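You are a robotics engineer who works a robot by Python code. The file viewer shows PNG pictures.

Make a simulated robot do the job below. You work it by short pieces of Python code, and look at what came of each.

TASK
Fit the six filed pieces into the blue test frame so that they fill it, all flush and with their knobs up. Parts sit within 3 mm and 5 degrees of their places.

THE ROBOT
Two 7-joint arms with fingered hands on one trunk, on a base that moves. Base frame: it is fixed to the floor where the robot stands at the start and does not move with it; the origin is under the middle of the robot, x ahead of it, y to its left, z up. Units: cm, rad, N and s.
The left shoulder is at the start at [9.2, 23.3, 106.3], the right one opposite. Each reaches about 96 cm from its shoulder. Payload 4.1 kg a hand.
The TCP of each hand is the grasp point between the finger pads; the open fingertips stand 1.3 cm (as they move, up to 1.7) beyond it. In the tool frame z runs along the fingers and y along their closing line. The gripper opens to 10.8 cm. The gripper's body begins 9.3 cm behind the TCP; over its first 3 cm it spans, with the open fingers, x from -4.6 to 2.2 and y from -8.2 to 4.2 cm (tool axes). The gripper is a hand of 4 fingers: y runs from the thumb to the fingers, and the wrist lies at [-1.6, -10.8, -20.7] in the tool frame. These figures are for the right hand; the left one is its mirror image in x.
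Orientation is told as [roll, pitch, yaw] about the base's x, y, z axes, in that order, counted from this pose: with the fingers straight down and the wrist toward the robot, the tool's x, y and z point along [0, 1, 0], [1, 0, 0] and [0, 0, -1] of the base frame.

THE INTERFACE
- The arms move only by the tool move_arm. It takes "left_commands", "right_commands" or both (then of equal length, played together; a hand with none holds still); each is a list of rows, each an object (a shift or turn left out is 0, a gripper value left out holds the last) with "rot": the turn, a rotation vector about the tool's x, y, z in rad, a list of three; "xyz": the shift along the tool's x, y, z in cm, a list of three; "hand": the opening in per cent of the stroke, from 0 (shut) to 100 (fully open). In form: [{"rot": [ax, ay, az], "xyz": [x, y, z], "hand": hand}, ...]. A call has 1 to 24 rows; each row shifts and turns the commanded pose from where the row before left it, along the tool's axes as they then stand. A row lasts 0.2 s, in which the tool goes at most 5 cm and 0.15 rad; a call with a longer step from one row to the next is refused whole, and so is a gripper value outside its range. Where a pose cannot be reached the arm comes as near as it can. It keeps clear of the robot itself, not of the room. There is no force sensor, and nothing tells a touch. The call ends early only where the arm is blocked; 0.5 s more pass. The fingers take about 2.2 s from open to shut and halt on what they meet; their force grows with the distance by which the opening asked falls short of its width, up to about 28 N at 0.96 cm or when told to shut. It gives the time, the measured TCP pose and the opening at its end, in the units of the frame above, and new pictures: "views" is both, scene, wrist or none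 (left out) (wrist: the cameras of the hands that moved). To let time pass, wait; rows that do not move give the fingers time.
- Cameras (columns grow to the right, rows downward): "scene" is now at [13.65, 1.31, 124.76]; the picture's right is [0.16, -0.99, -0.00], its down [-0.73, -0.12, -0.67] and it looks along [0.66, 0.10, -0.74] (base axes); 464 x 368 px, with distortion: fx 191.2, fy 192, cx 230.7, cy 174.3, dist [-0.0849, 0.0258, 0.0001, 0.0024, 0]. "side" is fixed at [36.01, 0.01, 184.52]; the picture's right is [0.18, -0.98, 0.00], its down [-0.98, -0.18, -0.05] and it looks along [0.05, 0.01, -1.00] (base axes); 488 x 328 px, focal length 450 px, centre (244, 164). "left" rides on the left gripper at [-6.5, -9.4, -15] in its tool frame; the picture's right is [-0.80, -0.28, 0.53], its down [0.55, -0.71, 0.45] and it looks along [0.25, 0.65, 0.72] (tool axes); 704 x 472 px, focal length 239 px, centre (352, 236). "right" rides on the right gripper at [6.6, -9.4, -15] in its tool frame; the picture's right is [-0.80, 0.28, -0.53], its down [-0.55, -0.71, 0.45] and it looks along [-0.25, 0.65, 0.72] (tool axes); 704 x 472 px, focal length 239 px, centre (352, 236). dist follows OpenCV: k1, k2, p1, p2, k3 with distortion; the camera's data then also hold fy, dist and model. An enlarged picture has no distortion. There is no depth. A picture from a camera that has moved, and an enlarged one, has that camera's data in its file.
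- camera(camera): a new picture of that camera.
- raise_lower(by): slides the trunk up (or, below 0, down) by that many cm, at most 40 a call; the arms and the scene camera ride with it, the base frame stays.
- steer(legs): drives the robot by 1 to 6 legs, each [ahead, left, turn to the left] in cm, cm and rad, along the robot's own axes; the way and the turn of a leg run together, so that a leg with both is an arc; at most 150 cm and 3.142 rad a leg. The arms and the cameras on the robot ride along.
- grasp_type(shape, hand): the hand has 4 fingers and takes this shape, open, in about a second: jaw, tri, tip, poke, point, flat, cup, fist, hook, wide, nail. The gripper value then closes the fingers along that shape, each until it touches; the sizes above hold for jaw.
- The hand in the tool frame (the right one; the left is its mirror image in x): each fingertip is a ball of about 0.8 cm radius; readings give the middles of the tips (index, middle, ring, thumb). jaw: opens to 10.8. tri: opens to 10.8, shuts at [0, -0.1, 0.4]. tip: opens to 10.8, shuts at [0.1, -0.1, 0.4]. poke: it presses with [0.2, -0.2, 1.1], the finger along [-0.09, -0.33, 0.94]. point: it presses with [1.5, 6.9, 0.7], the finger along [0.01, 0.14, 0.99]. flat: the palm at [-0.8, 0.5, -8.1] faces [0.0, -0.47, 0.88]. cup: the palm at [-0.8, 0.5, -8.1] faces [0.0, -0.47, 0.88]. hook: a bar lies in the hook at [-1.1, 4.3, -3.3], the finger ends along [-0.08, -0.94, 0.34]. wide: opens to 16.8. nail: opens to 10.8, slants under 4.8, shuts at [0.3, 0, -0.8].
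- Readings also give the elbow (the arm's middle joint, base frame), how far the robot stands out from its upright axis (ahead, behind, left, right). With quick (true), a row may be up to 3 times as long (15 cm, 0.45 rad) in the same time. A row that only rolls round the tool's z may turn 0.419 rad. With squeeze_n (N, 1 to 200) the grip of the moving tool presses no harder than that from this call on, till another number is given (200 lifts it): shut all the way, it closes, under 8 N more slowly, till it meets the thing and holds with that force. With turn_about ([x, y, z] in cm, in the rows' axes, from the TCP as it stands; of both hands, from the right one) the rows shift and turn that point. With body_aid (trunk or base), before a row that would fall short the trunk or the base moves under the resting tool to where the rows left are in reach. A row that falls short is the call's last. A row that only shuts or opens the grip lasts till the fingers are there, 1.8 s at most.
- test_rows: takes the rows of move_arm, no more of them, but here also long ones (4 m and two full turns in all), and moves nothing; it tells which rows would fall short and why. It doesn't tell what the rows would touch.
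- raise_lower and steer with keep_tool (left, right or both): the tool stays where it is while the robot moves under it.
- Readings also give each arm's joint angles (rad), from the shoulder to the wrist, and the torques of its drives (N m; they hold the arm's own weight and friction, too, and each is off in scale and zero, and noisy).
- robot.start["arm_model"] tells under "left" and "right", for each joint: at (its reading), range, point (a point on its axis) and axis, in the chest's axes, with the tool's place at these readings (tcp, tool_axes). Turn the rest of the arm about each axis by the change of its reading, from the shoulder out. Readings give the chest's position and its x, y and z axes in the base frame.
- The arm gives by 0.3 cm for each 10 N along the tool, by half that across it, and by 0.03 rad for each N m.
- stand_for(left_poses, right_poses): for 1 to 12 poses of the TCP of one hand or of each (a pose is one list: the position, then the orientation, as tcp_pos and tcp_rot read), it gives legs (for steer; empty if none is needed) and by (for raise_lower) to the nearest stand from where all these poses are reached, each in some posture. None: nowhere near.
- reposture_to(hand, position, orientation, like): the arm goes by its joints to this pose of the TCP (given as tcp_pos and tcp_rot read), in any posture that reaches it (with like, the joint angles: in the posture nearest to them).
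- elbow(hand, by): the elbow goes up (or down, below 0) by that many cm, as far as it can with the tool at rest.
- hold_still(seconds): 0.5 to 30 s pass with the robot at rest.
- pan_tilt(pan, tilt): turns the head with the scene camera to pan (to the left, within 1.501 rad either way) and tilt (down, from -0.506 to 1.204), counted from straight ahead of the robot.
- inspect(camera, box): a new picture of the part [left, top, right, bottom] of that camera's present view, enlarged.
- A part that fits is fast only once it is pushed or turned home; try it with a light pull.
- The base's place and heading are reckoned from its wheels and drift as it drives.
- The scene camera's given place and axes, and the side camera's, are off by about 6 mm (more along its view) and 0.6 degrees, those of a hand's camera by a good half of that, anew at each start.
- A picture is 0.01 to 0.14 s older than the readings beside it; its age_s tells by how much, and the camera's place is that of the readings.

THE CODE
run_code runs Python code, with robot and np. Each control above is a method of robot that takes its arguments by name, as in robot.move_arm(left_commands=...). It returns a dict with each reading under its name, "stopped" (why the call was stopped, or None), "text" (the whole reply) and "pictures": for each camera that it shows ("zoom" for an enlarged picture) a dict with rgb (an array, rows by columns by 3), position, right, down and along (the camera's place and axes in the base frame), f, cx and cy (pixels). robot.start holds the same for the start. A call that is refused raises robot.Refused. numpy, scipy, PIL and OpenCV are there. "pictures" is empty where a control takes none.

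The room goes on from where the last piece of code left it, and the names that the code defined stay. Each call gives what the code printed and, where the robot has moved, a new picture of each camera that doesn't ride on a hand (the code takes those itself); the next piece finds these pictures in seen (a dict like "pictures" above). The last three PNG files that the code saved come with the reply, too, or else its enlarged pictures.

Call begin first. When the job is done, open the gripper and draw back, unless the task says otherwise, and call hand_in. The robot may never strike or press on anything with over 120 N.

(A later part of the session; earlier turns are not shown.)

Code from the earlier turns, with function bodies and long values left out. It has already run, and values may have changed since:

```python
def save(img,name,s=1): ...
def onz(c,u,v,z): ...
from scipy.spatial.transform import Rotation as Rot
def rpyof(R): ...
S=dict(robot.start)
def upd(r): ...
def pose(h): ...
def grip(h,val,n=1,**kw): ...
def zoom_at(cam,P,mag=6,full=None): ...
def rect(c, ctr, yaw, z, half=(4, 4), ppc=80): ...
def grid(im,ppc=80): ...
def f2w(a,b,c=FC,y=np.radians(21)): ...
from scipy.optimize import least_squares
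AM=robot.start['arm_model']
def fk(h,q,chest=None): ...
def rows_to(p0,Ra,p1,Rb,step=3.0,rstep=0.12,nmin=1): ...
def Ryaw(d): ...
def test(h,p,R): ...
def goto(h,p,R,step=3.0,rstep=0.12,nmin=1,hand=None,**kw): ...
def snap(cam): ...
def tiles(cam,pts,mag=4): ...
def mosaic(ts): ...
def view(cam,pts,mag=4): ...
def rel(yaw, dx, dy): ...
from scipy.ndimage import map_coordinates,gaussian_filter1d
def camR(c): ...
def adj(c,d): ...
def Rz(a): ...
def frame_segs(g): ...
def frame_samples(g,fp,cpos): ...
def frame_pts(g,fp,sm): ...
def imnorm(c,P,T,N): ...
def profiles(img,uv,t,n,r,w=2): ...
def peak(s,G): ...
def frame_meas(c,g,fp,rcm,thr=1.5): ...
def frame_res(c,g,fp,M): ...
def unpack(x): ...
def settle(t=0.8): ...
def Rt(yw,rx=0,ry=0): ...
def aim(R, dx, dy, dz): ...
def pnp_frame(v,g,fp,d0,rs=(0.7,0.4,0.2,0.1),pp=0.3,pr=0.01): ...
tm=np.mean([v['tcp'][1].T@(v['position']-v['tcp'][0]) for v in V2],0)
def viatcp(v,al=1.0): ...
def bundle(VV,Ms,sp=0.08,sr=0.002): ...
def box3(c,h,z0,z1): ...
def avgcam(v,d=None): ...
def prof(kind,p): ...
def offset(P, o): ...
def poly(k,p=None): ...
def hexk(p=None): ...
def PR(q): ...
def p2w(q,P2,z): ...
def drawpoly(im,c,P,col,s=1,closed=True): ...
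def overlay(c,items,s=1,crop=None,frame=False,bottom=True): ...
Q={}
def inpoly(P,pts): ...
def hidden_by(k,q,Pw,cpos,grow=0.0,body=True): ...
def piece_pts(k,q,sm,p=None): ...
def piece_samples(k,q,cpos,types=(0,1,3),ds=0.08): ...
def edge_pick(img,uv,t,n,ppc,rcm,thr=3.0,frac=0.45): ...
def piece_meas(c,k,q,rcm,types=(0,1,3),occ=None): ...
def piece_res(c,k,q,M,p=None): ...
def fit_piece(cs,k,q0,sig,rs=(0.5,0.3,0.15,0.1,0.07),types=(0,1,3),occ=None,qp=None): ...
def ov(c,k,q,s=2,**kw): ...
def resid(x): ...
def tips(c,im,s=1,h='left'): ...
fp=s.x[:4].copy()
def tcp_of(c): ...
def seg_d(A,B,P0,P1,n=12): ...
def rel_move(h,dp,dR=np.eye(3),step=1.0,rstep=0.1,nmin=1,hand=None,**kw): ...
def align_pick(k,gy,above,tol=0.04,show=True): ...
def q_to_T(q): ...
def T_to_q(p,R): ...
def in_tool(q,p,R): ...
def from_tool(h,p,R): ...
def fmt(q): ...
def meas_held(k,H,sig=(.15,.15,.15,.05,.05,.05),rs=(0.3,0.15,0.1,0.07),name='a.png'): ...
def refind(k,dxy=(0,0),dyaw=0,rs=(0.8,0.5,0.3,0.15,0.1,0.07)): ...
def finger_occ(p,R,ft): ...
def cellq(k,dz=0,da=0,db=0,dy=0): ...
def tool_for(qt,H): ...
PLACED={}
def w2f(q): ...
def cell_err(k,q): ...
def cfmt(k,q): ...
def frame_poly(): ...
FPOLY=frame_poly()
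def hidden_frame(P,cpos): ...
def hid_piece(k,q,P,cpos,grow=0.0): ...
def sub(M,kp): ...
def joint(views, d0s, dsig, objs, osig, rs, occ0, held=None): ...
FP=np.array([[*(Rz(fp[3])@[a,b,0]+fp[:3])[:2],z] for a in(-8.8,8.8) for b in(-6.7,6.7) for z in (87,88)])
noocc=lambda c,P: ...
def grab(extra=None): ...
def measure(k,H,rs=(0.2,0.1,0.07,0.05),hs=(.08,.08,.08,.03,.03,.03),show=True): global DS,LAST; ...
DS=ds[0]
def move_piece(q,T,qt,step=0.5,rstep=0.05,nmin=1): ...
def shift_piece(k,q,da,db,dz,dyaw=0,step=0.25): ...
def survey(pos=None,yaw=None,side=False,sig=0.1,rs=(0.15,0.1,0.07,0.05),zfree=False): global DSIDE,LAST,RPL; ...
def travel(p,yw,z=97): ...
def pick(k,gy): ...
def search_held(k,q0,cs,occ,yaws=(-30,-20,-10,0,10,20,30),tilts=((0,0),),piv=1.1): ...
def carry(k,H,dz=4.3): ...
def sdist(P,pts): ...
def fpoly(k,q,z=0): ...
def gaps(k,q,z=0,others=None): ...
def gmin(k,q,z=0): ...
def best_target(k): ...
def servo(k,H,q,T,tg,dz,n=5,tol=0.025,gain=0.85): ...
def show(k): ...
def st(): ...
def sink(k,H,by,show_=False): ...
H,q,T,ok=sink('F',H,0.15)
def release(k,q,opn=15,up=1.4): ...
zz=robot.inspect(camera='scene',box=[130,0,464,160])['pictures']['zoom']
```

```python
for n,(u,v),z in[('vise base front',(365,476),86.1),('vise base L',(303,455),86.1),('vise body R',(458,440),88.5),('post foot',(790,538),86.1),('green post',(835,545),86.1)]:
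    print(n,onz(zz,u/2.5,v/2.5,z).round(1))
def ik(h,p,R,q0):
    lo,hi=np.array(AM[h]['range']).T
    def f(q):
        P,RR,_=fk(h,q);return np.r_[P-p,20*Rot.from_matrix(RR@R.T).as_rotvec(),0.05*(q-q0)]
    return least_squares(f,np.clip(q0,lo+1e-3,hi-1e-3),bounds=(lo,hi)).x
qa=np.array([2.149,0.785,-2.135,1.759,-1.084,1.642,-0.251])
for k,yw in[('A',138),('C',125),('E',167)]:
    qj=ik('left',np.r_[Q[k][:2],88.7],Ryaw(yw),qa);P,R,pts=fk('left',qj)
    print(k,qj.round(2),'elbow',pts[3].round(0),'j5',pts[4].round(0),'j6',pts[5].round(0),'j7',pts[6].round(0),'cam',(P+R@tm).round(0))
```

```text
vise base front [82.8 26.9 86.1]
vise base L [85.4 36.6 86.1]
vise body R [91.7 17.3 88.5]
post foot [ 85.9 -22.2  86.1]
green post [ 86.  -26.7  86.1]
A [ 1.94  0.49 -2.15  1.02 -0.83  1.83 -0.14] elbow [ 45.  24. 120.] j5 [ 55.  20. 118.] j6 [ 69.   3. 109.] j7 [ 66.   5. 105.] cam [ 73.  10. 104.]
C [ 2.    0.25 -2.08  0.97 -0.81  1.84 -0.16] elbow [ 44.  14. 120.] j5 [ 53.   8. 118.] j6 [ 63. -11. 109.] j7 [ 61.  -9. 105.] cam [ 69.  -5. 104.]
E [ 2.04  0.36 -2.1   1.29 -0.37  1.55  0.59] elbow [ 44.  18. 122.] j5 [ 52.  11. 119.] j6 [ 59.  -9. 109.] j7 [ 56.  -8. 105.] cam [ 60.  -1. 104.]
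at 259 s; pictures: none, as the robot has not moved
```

```python
goto('right',[42,-33,112],Ryaw(0),step=2.5)
print(S['right_elbow'])
# edges beside a neighbour or the wall: take only the darkening into the gap
def edge_pick(img,uv,t,n,ppc,rcm,thr=3.0,frac=0.45,dark=None):
    r=max(3,int(np.ceil(rcm*np.median(ppc))))+2;G=0;L=0
    for ch in range(3):
        s,pr=profiles(img[...,ch],uv,t,n,r,2);d=gaussian_filter1d(pr,1.2,axis=1,order=1,mode='nearest')*2;G=G+d**2;L=L+d/3
    G=np.sqrt(G/3)
    if dark is not None: G=np.where(dark[:,None],np.maximum(-L,0),G)
    G=G*np.exp(-0.5*(s/(r*0.8))**2)
    pk=np.zeros_like(G,bool);pk[:,1:-1]=(G[:,1:-1]>=G[:,:-2])&(G[:,1:-1]>G[:,2:])
    mx=(G*pk).max(1);good=pk&(G>=frac*mx[:,None])
    i=len(s)-1-good[:,::-1].argmax(1);i=np.clip(i,1,len(s)-2);j=np.arange(len(G))
    a,b,c_=G[j,i-1],G[j,i],G[j,i+1];d=np.clip(0.5*(a-c_)/np.minimum(a-2*b+c_,-1e-9),-1,1)
    return s[i]+d*0.5,mx>thr
def beside(k,P,N):
    L=((P+N*0.3-fp[:3])@Rz(fp[3]));near=(np.abs(L[:,2])<0.3)&(np.abs(L[:,0])<8)&(np.abs(L[:,1])<6)
    o=~inpoly(FPOLY,L[:,:2])
    for j,qj in PLACED.items():
        if j!=k: o|=inpoly(fpoly(j,qj),L[:,:2])
    return near&o
def piece_meas(c,k,q,rcm,types=(0,1,3),occ=None):
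    sm=piece_samples(k,q,c['position'],types);P,T,N=piece_pts(k,q,sm)
    if occ is not None:
        kp=~occ(c,P);sm,P,T,N=sm[kp],P[kp],T[kp],N[kp]
    if len(sm)<3: return dict(sm=np.zeros((0,3)),m=np.zeros((0,2)),n=np.zeros((0,2)),ppc=np.zeros(0),w=np.zeros(0))
    uv,t,n,ppc=imnorm(c,P,T,N)
    if 'f32' not in c: c['f32']=c['rgb'].astype(np.float32)
    dk=beside(k,P,N)&(sm[:,2]<2)
    o,ok=edge_pick(c['f32'],uv,t,n,ppc,rcm,dark=dk);m=uv+n*o[:,None];H,W=c['rgb'].shape[:2]
    ok&=(m[:,0]>4)&(m[:,0]<W-4)&(m[:,1]>4)&(m[:,1]<H-4)
    w=np.select([sm[:,2]==0,sm[:,2]==1,sm[:,2]==2],[1,0.6,0.6],0.6)*np.clip(ppc/45,0.5,1)*np.where(dk,0.7,1)
    return dict(sm=sm[ok],m=m[ok],n=n[ok],ppc=ppc[ok],w=w[ok])
survey(side=True)
GP=np.array([0.02,0.06,0.38]);GH=1.05
H,q,c=pick('A',30)
```

```text
[14.26, -59.79, 117.99]
B: da +0.035 db -0.022 dz +0.007 yaw +0.03 tilt +0.02 -0.01 [0.006 0.005 0.008]
F: da +0.063 db -0.034 dz +0.004 yaw -0.25 tilt -0.01 +0.00 [0.006 0.004 0.008]
['fr 448/1.00 B 172/0.85 F 221/0.96', 'fr 438/1.00 B 244/0.98 F 226/0.96', 'fr 378/1.00 B 264/0.98 F 284/0.98']
piece [61.9641 11.3736 87.2578] 107.88 [(206, 0.81)] err [ 0.1382 -0.1858 -1.0811] [ 0.3    -0.1573  0.2146]
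piece [61.9705 11.3057 87.2754] 108.23 [(190, 0.87)] err [-0.0051  0.1039 -0.0593] [0.0365 0.0331 0.483 ]
piece [62.0026 11.3376 87.276 ] 108.14 [(191, 0.85)] err [-0.0448  0.009   0.0283] [ 0.067  -0.0351 -0.0619]
piece [62.0042 11.3397 87.2769] 108.12 [(191, 0.86)] err [-0.0433  0.0111 -2.1708] [ 0.067  -0.0351 -0.0791]
piece [61.9969 11.3529 87.3   ] 107.55 [(153, 0.63)] err [0.0456 0.0102 0.0307] [ 0.0064  0.0153 -0.6372]
piece [62.0871 11.321  87.2561] 107.45 [(150, 0.79)] err [0.0214 0.0071 0.0939] [-0.0485 -0.0905 -0.2739]
piece [62.0951 11.3877 87.2656] 107.93 [(161, 0.78)] err [-0.0808 -0.0657 -0.0543] [-0.0822 -0.0359  0.7252]
0.73 [[-0.92, 0.95, 0.4], [0.83, 1.18, 0.44], [2.71, -0.42, -6.94], [-0.06, -1.19, 0.3]]
held xyz [62.048 11.455 87.338] yaw 108.69 tilt [ 1.23 -0.13] [(176, 0.95)] in tool [0.1363 0.0557 1.4848] sd [0.0184 0.0079 0.0345] [0.2981 0.508  0.5387]
0.45 [[-0.94, 0.92, 0.36], [0.97, 0.97, 0.44], [2.69, -0.35, -7.07], [-0.08, -0.98, 0.29]]
held xyz [62.013 11.291 88.037] yaw 105.75 tilt [4.08 0.55] [(193, 0.8)] in tool [0.1446 0.0243 1.4967] sd [0.0251 0.0098 0.0456] [0.3274 0.5893 0.5841]
at 282 s; pictures: scene, side, b.png, c.png, a.png
```

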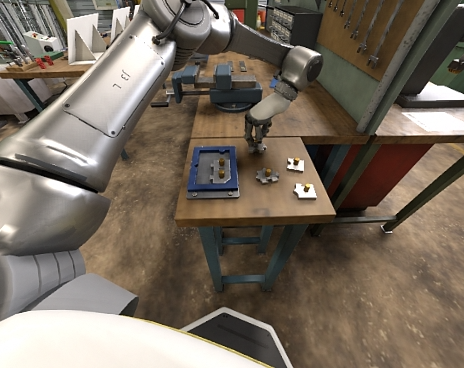

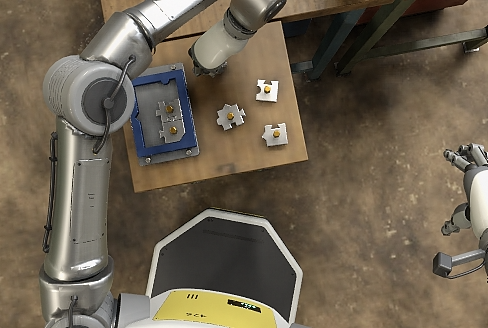

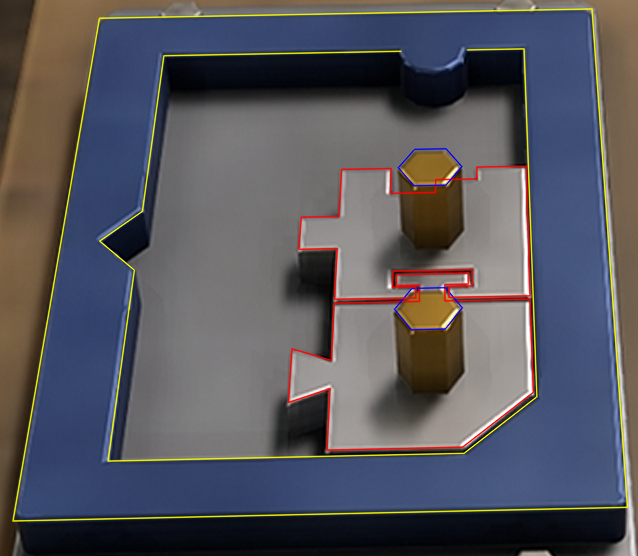

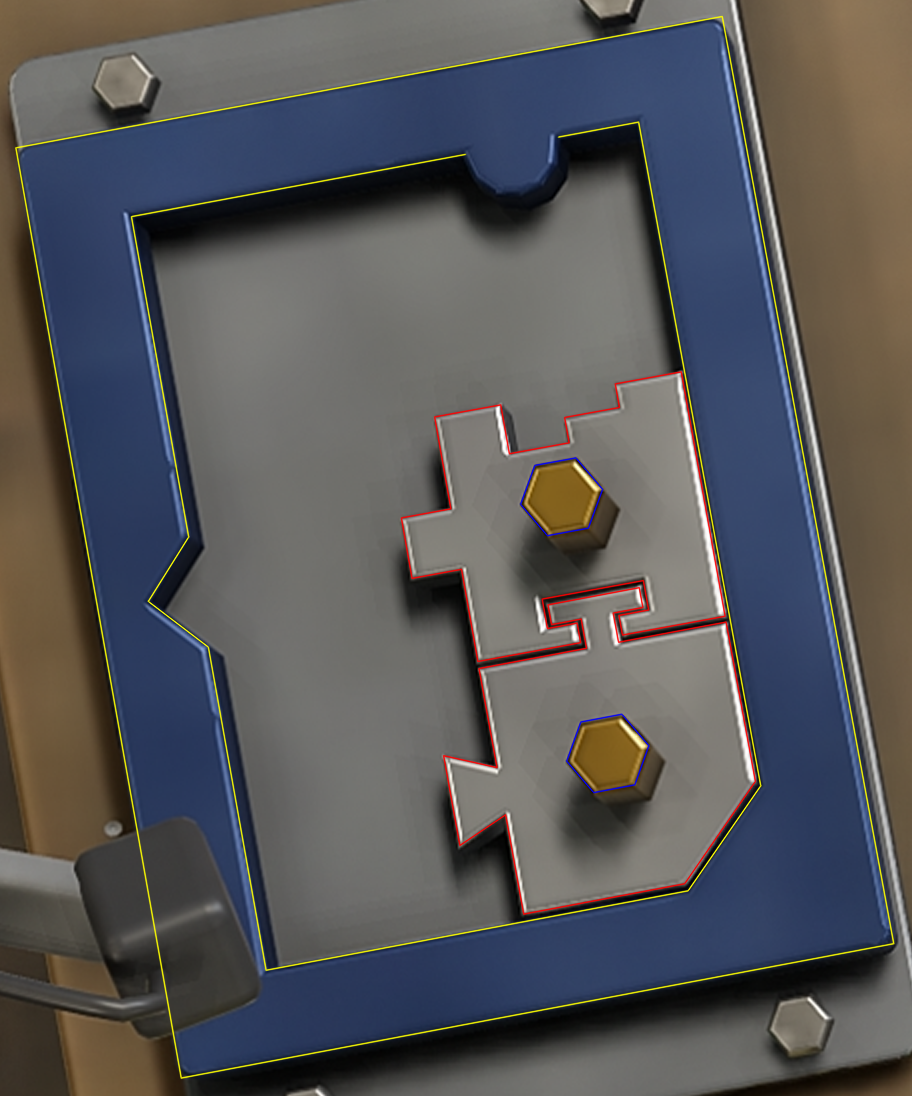

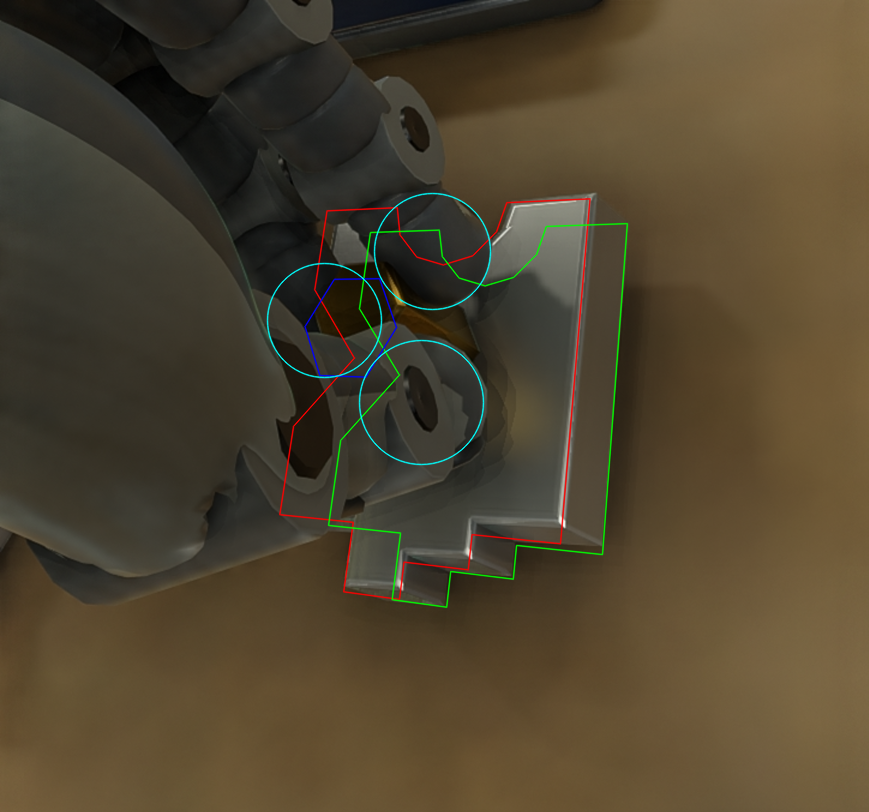

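```python
def refit(k,q0,yaws=(-6,0,6),tilts=((0,0),(7,0),(-7,0),(0,7),(0,-7))):
    pts=np.r_[box3(q0,3.8,q0[2]-1.3,q0[2]+2)]
    vl=avgcam(view('left',pts,5));vs=view('scene',np.r_[pts,FP],6);p,R=tcp_of(vl);occ=finger_occ(p,R,S['left_fingertips'])
    cs,_,_,_,_=joint([vs],[DS],[[.1]*3+[.003]*3],{},{},(0.4,0.2),lambda c,P:occ(c,P)|np.any([hid_piece(j,PLACED[j],P,c['position'],0.15) for j in PLACED],0))
    qq=search_held(k,q0,[vl],occ,yaws,tilts)
    cs,qs,_,sd,info=joint([vl,cs[0]],[np.zeros(6)]*2,[[.05]*3+[.0012]*3,[.08]*3+[.002]*3],{k:qq},{k:[.15,.15,.15,.05,.05,.05]},(0.25,0.15,0.1,0.07),occ,held=k)
    qq=qs[k];H=in_tool(qq,*tcp_of(cs[0]));print(fmt(qq),info,H[0],S['left_opening'])
    cr=box3(qq,3.6,qq[2]-1.2,qq[2]+1);save(overlay(cs[0],[(k,qq)],1.5,cr),'a.png');save(overlay(cs[1],[(k,qq)],3,cr),'b.png')
    return H,qq
rel_move('left',[0,0,0.4],step=0.2);settle(2);q0=from_tool(H,*pose('left'));q0[4:]=0
H,q=refit('A',q0)
```

```text
180 xyz [61.897 11.468 88.435] yaw 107.94 tilt [ 0.17 -0.88] [(189, 0.95)]
179 xyz [61.813 11.466 88.267] yaw 108.00 tilt [-0.1  -1.18] [(190, 0.94)]
179 xyz [61.807 11.466 88.255] yaw 108.03 tilt [-0.18 -0.9 ] [(190, 0.94)]
xyz [61.791 11.542 88.277] yaw 108.43 tilt [-0.19 -0.93] ['fr 0/0.00 A 95/0.91', 'fr 462/0.96 A 154/0.81'] [0.1906 0.1938 1.7424] 0.36
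at 285 s; pictures: scene, side, a.png, b.png
```

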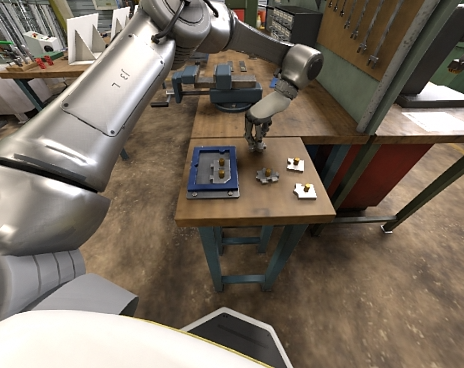

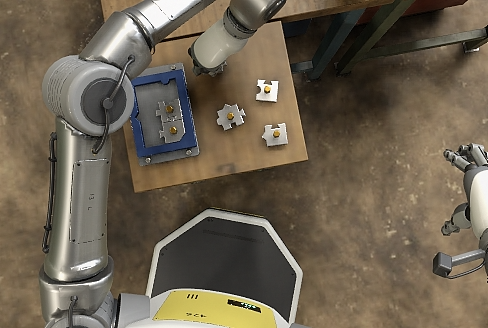

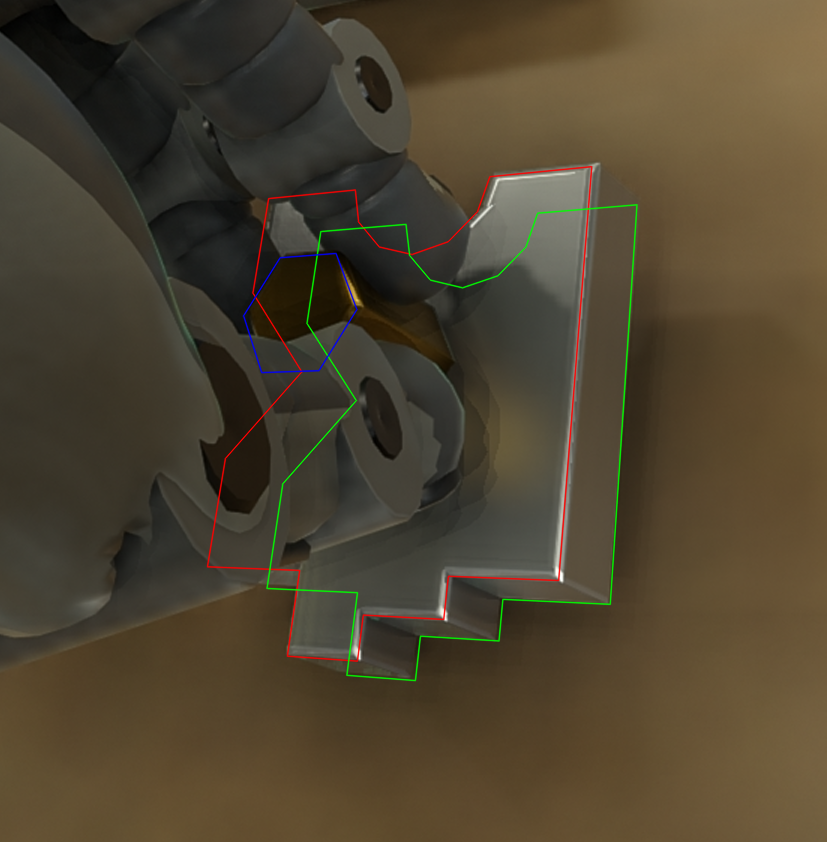

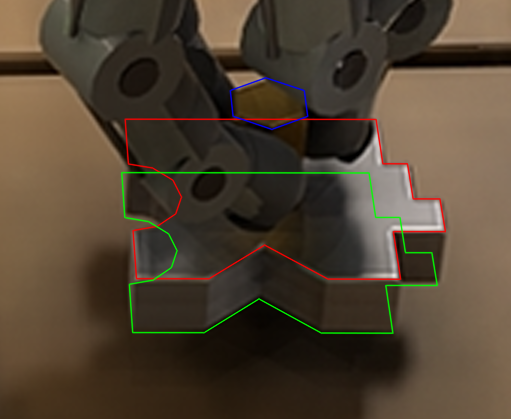

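```python
if carry('A',H):
    H,q,T=measure('A',H,rs=(0.3,0.2,0.1,0.07,0.05),hs=(.15,.15,.2,.05,.05,.05))
    tg=best_target('A')
```

```text
0.48 [[-0.95, 0.94, 0.54], [0.97, 0.97, 0.44], [2.69, -0.35, -7.07], [-0.08, -0.98, 0.29]] [2.229, 0.983, -2.042, 1.979, -1.59, 1.422, -0.995]
A: da +0.062 db -0.072 dz +4.314 yaw +0.01 tilt -0.11 +2.95 | sd [0.011 0.011 0.017] [0.2  0.35 0.36] | tool [0.146 0.145 1.664] open 0.48
    ['fr 262/1.00 A 186/0.91 B 183/0.85 F 240/0.80', 'fr 418/0.97 A 205/0.97 B 244/0.98 F 221/0.97']
target [ 0.031 -0.007 -0.02 ] {'frame': 0.063, 'B': 2.878, 'F': 0.048}
at 292 s; pictures: scene, side, a.png, b.png
```

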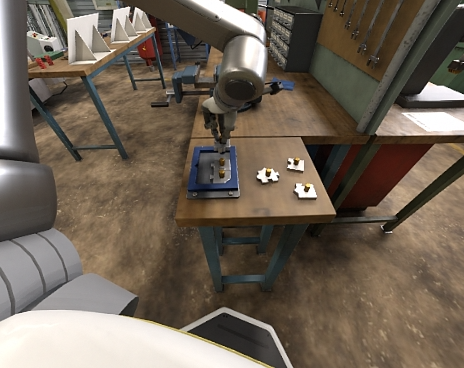

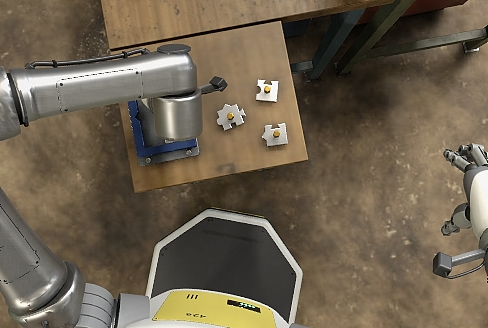

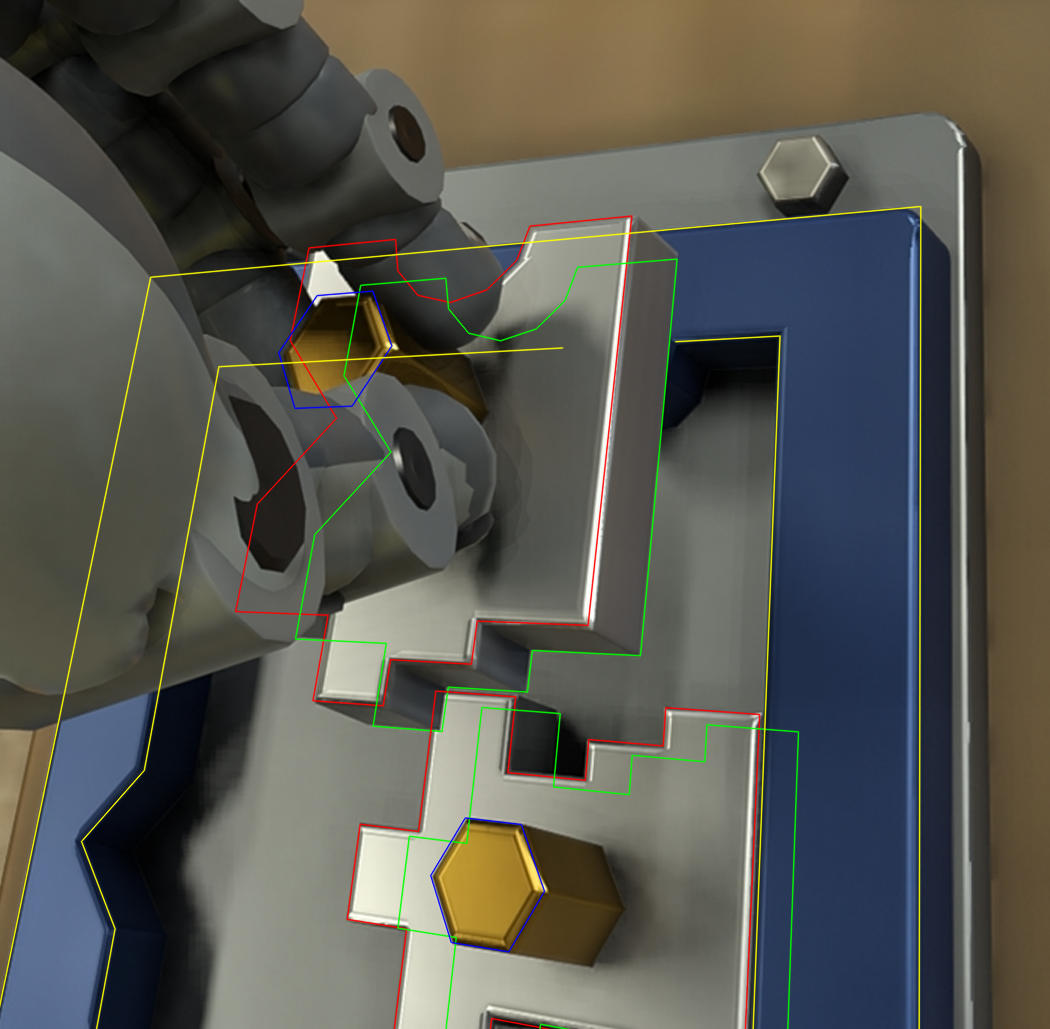

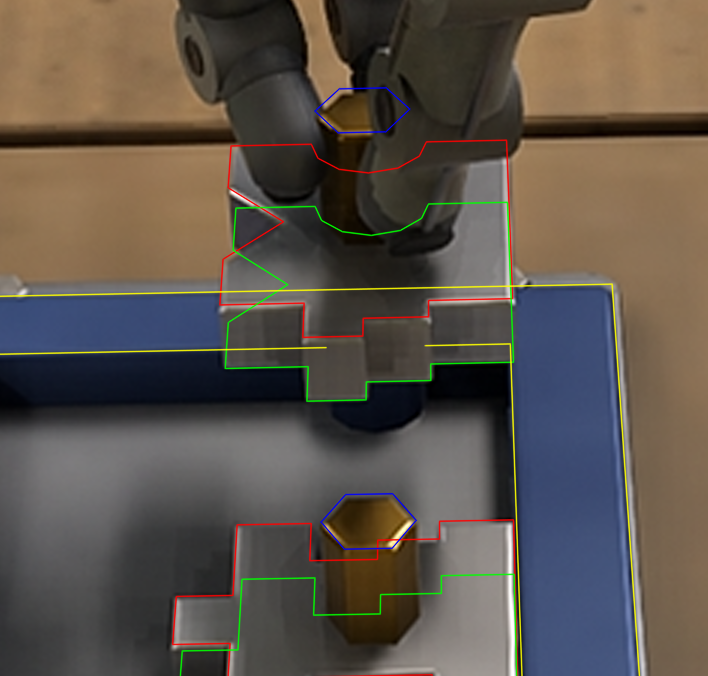

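```python
rng=np.random.default_rng(0)
def err6(k,q,tg,dz): return cell_err(k,q)-[tg[0],tg[1],dz,tg[2],0,0]
def apply6(q,T,u):
    Rf=Rz(fp[3]);dR=Rot.from_rotvec(Rf@np.radians([u[4],u[5],u[3]])).as_matrix()
    pt=q[:3]+Rf@u[:3]+dR@(T[0]-q[:3]);rel_move('left',pt-T[0],dR,0.4,0.05)
def hover(k,H,q,T,tg,dz,need,n=10):
    cum=np.zeros(6);hist=[]
    for it in range(n+1):
        e=err6(k,q,tg,dz);gm=min(gmin(k,q,-1.2).values());print('     gap',gm)
        if gm>=need and abs(e[2])<0.09 and np.abs(e[4:]).max()<0.8: return H,q,T,True
        if it==n: break
        if np.abs(e[2])>0.3 or np.abs(e[3:]).max()>1.3: hist=[];cum[:]=0;u=-e
        else:
            hist.append(e-cum);w=0.7**np.arange(len(hist))[::-1];u=-np.average(hist,0,w)-cum
            u[:3]+=rng.normal(0,[0.008,0.008,0.025]);cum+=u
        apply6(q,T,u);settle(0.7);H,q,T=measure(k,H,show=False)
    return H,q,T,False
apply6(q,T,-err6('A',q,tg,2.0));settle(0.8);H,q,T=measure('A',H,show=False)
H,q,T,ok=hover('A',H,q,T,tg,1.38,0.028);print(ok);show('A')
```

```text
A: da +0.085 db -0.111 dz +1.947 yaw -0.46 tilt -0.54 -0.77 | sd [0.01  0.012 0.019] [0.24 0.37 0.38] | tool [0.113 0.148 1.639] open 0.48
     gap -0.078
A: da +0.031 db -0.011 dz +1.499 yaw -0.19 tilt +0.11 -0.20 | sd [0.01  0.01  0.017] [0.22 0.37 0.38] | tool [0.116 0.149 1.648] open 0.48
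     gap 0.047
A: da +0.129 db -0.022 dz +1.352 yaw -0.06 tilt +0.18 -0.40 | sd [0.01  0.01  0.018] [0.22 0.38 0.39] | tool [0.113 0.164 1.651] open 0.43
     gap -0.046
A: da +0.060 db +0.065 dz +1.315 yaw +0.05 tilt +0.60 +0.62 | sd [0.01  0.01  0.017] [0.22 0.37 0.37] | tool [0.117 0.16  1.658] open 0.38
     gap -0.03
A: da +0.040 db -0.012 dz +1.353 yaw +0.03 tilt +0.13 +0.35 | sd [0.01  0.01  0.018] [0.21 0.37 0.38] | tool [0.124 0.164 1.669] open 0.38
     gap 0.048
True
at 301 s; pictures: scene, side, a.png, b.png
```

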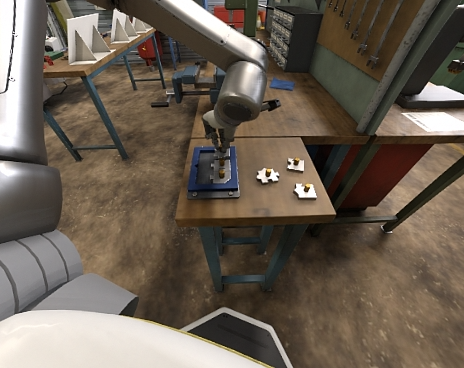

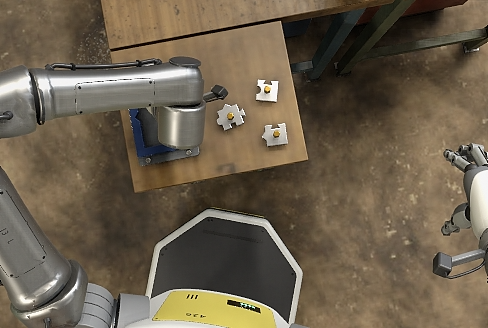

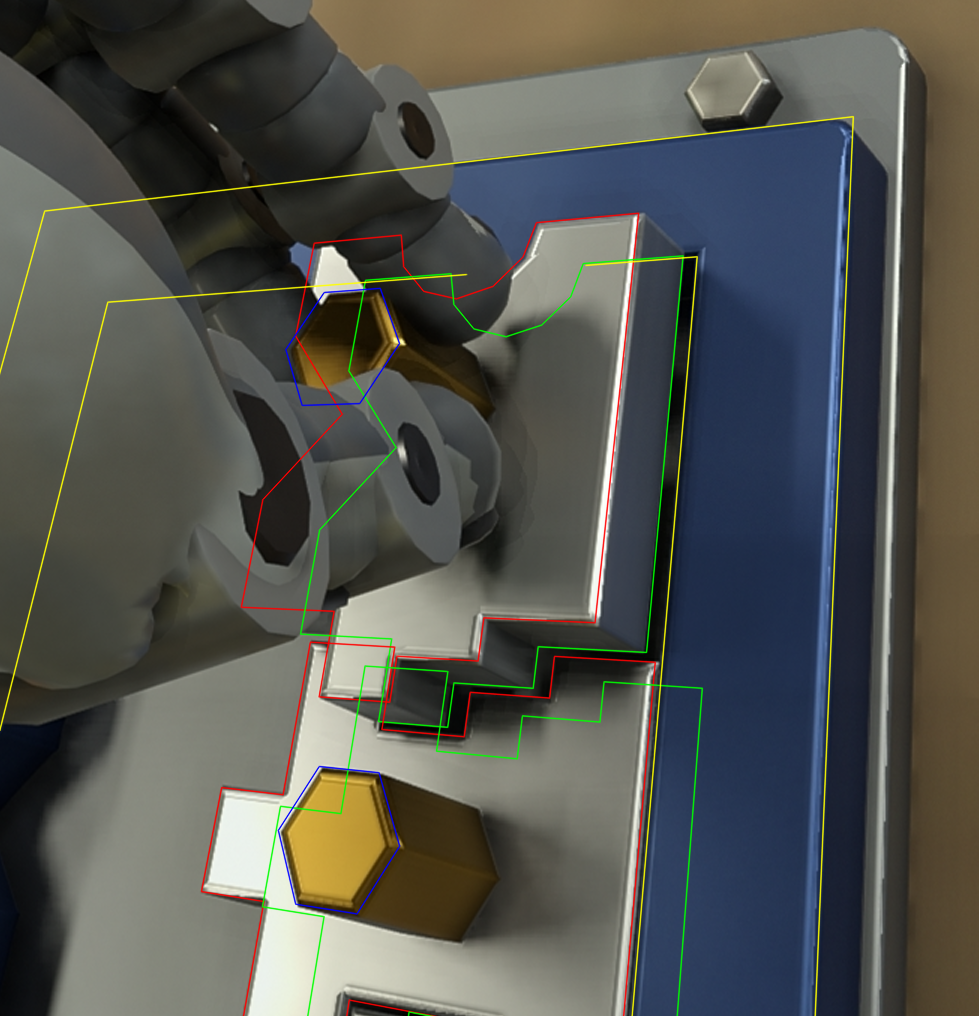

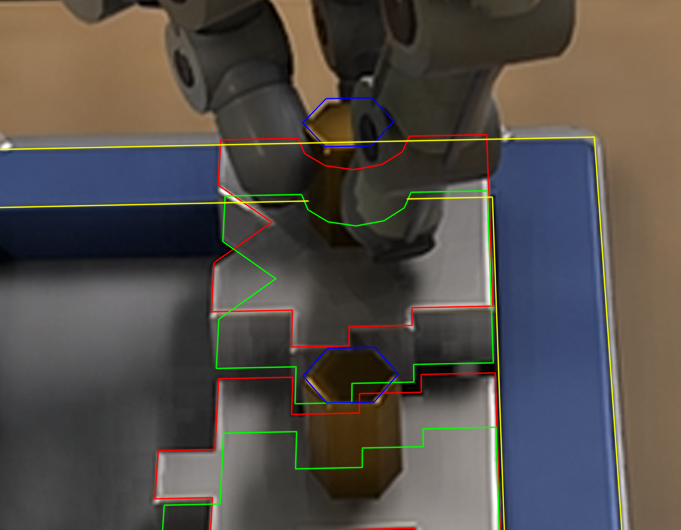

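```python
for by in(0.25,0.25,0.35,0.3):
    H,q,T,ok=sink('A',H,by)
    if not ok: break
show('A')
```

```text
A: da +0.017 db -0.035 dz +1.082 yaw +0.19 tilt -0.46 +0.08 | sd [0.012 0.01  0.019] [0.25 0.38 0.4 ] | tool [0.114 0.162 1.683] open 0.41
    in-hand change [-0.01  -0.002  0.014] 0.68 gaps {'frame': 0.045, 'B': 2.86, 'F': 0.024}
A: da +0.026 db -0.008 dz +0.811 yaw +0.25 tilt +0.67 +0.56 | sd [0.013 0.011 0.021] [0.27 0.44 0.39] | tool [0.144 0.159 1.689] open 0.34
    in-hand change [ 0.03  -0.004  0.006] 1.2 gaps {'frame': 0.071, 'B': 2.858, 'F': 0.021}
A: da +0.040 db -0.033 dz +0.415 yaw +0.17 tilt +0.12 +0.03 | sd [0.013 0.011 0.02 ] [0.28 0.44 0.4 ] | tool [0.109 0.195 1.767] open 0.16
    in-hand change [-0.035  0.036  0.079] 0.77 gaps {'frame': 0.048, 'B': 2.885, 'F': 0.049}
A: da +0.052 db -0.005 dz +0.105 yaw +0.02 tilt -0.76 -0.26 | sd [0.015 0.013 0.023] [0.34 0.48 0.51] | tool [0.094 0.18  1.786] open 0.2
    in-hand change [-0.014 -0.015  0.019] 0.93 gaps {'frame': 0.034, 'B': 2.905, 'F': 0.067}
at 306 s; pictures: scene, side, a.png, b.png
```

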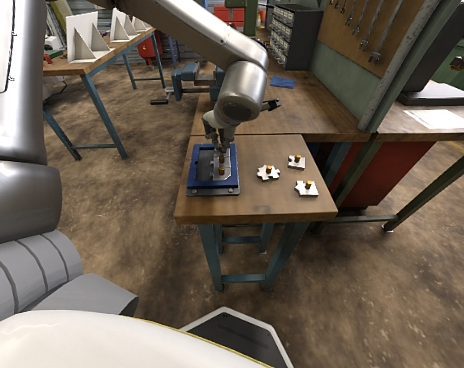

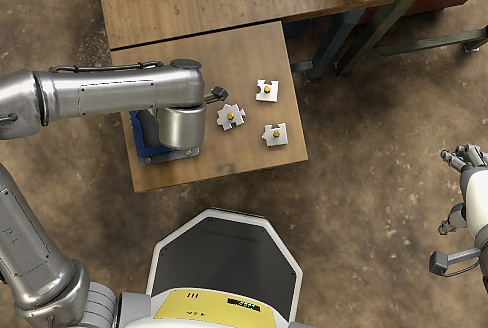

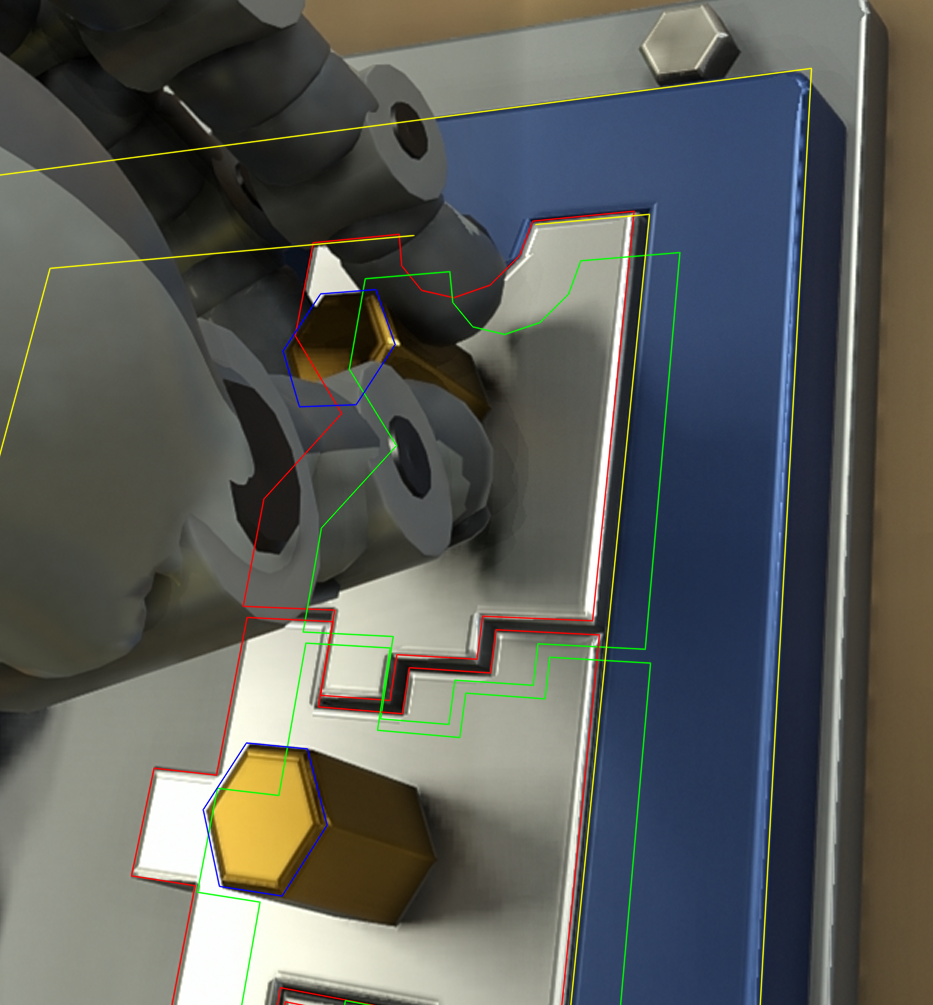

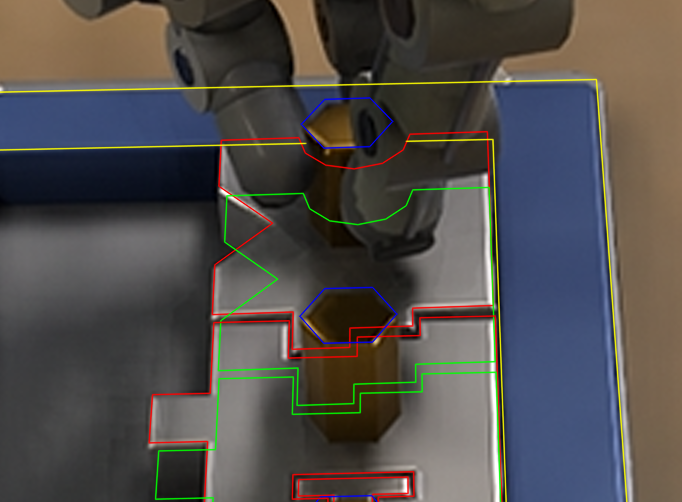

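```python
H,q,T,ok=sink('A',H,0.12)
if abs(cell_err('A',q)[2])<0.09:
    release('A',q);survey([47,29,96],21,side=True)
```

```text
A: da +0.063 db -0.000 dz -0.019 yaw +0.03 tilt -0.02 -0.29 | sd [0.016 0.013 0.024] [0.38 0.51 0.51] | tool [0.097 0.226 1.78 ] open 0.24
    in-hand change [ 0.002  0.046 -0.005] 0.73 gaps {'frame': 0.025, 'B': 2.916, 'F': 0.047}
1.66 [[-1.07, 1.44, 0.39], [0.91, 1.62, 0.39], [2.68, -0.76, -5.97], [0.01, -1.7, 0.29]]
B: da +0.033 db -0.022 dz +0.006 yaw -0.02 tilt +0.02 -0.00 [0.006 0.005 0.008]
F: da +0.040 db -0.029 dz +0.003 yaw +0.07 tilt +0.00 +0.06 [0.006 0.004 0.008]
A: da +0.060 db -0.009 dz +0.005 yaw +0.06 tilt +0.00 +0.02 [0.007 0.005 0.008]
['fr 422/1.00 B 172/0.82 F 222/1.00 A 183/0.98', 'fr 435/1.00 B 244/0.98 F 225/0.96 A 185/0.95', 'fr 376/0.99 B 264/0.98 F 277/0.99 A 204/1.00']
at 315 s; pictures: scene, side, a.png, b.png, c.png
```

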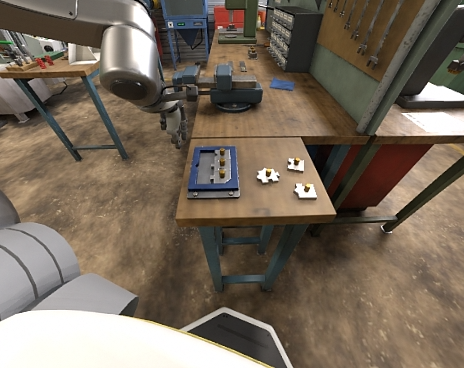

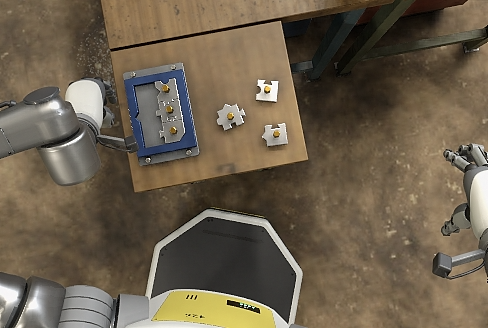

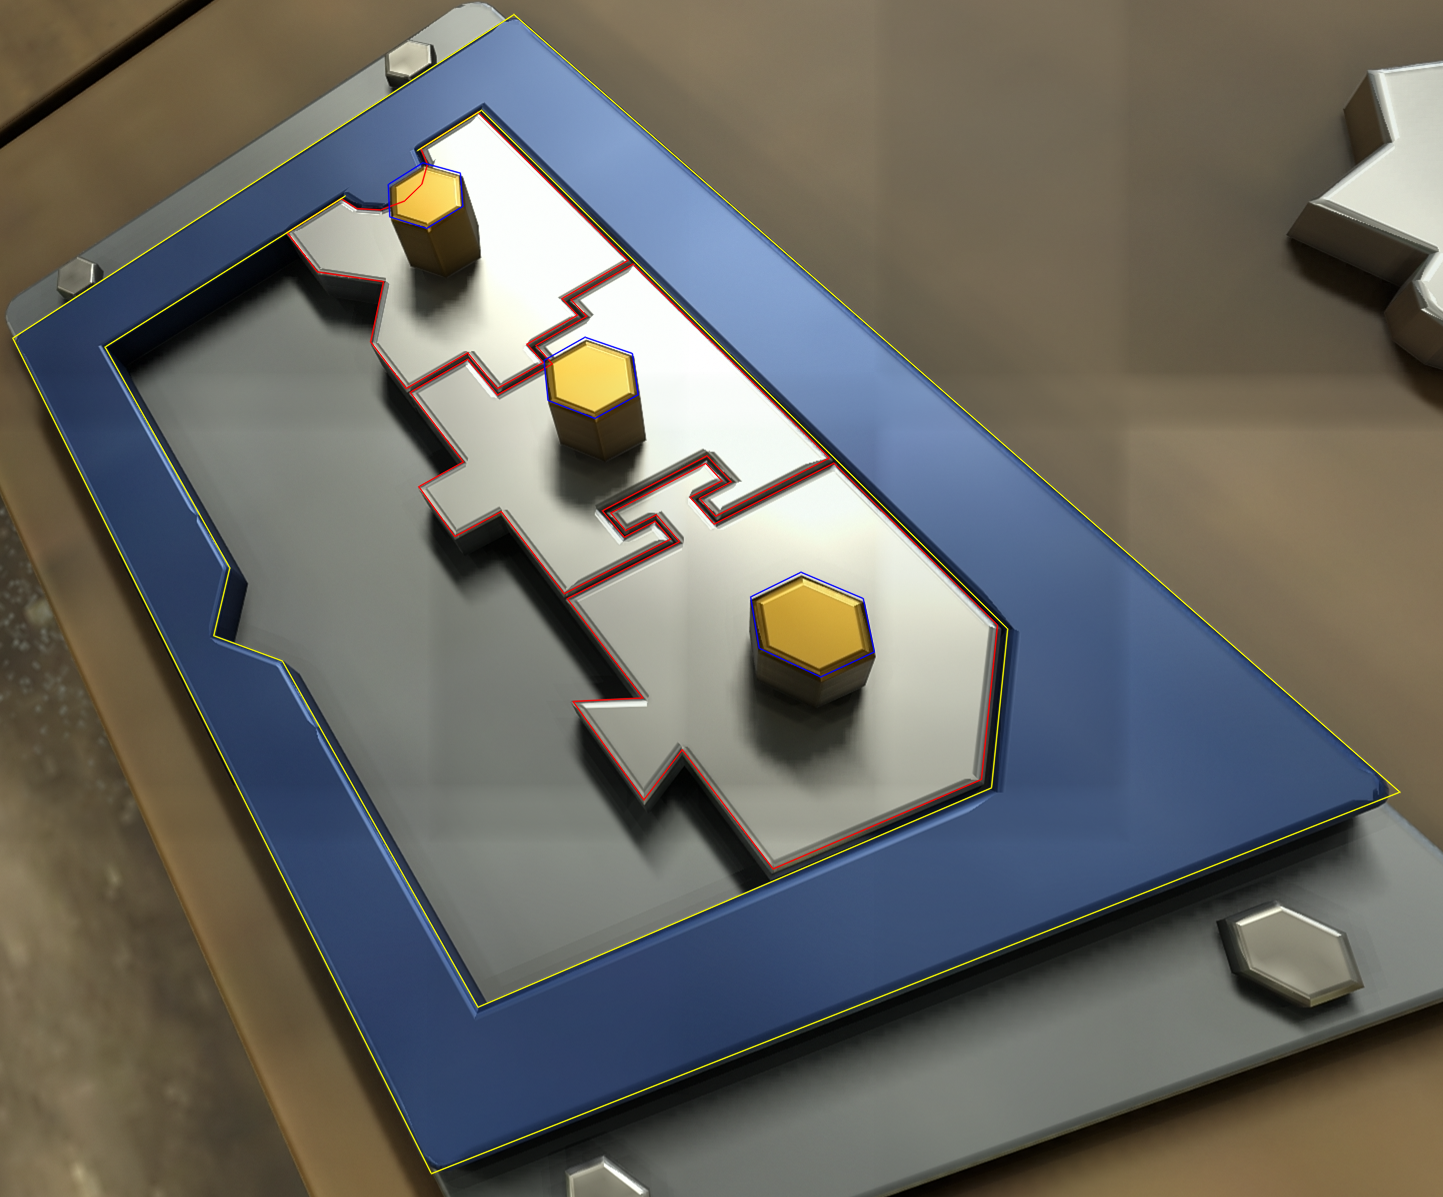

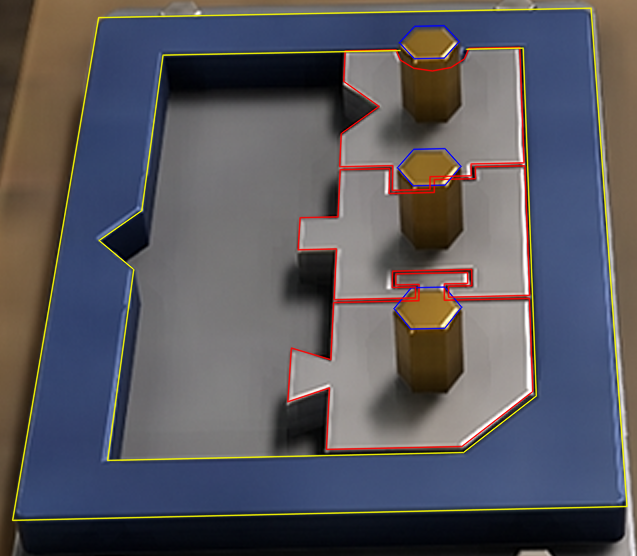

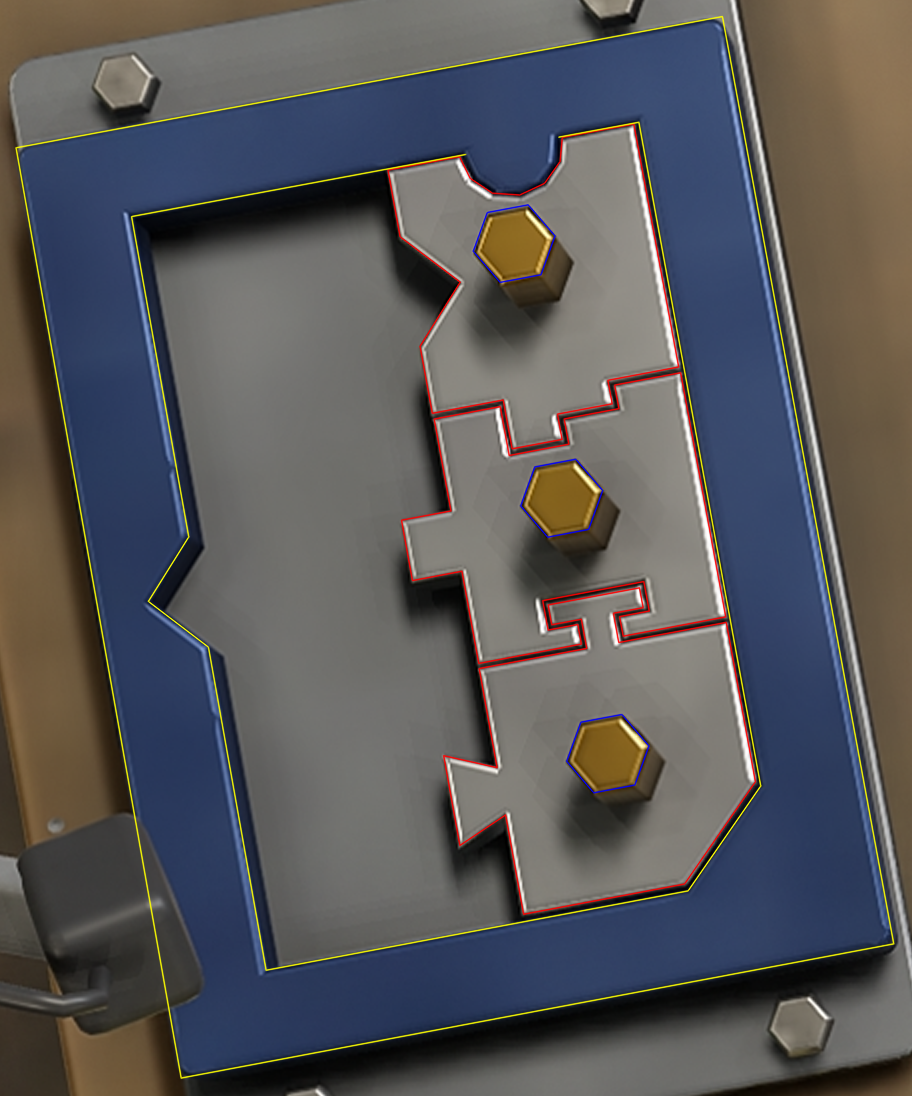

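```python
def testpath(wps):
    pp,RR=pose('left');rows=[]
    for p1,yw,n in wps:
        R1=Ryaw(yw);rows+=rows_to(pp,RR,np.array(p1,float),R1,100,3,n);pp,RR=np.array(p1,float),R1
    return robot.test_rows(left_commands=rows)['text'].split('\n')[0]
pe=Q['E'][:2];pc=cellq('E')[:2]
print(testpath([([*pe,96],-73,6),([*pe,88.7],-73,2),([*pe,94],-73,1),([*(pe+pc)/2,94],19,6),([*pc,94],111,6),([*pc,89.5],111,2)]))
qj=ik('left',np.r_[pe,88.7],Ryaw(-73),np.array([1.3,1.2,-1.0,1.6,-1.5,1.2,-2.8]));print(qj,fk('left',qj)[0],fk('left',qj)[2][3])
```

```text
left hand would fall short: row 6, 7, 8, 9 (row 6: joint 7 at its end (1 is at the shoulder); short by 0.4 cm and 0.017 rad; another posture of the arm reaches the last pose; with body_aid the robot looks for a place from which the rows are in reach)
[ 1.5011  0.7999 -1.2457  1.8736 -1.5698  0.9319 -3.002 ] [48.9059 -5.1551 88.6926] [ 44.0318  38.6785 109.6224]
at 315 s; pictures: scene, side
```

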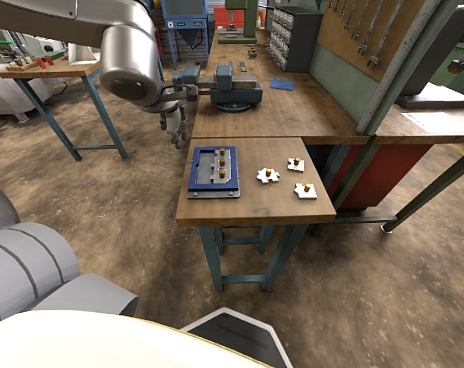

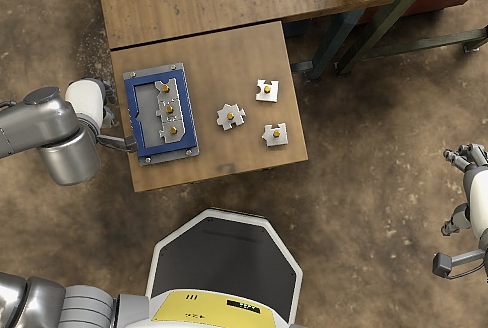

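```python
print(testpath([([*pe,96],-13,4),([*pe,88.7],-13,2),([*pe,94],-13,1),([*(pe+pc)/2,94],79,6),([*pc,94],171,6),([*pc,89.5],171,2),([*pc,89.5],178,1)]))
qj=ik('left',np.r_[pc,89.5],Ryaw(171),qa);P,R,pts=fk('left',qj);print(qj,P,[p.round(0) for p in pts[3:]],P+R@tm)
```

```text
every row is in reach
[ 2.013   0.929  -2.3002  1.4917 -0.6537  1.6237  0.2999] [52.4785 24.2944 89.5   ] [array([ 39.,  39., 125.]), array([ 49.,  36., 121.]), array([ 63.,  21., 110.]), array([ 60.,  22., 106.])] [ 62.7348  29.2222 104.5755]
at 315 s; pictures: scene, side
```

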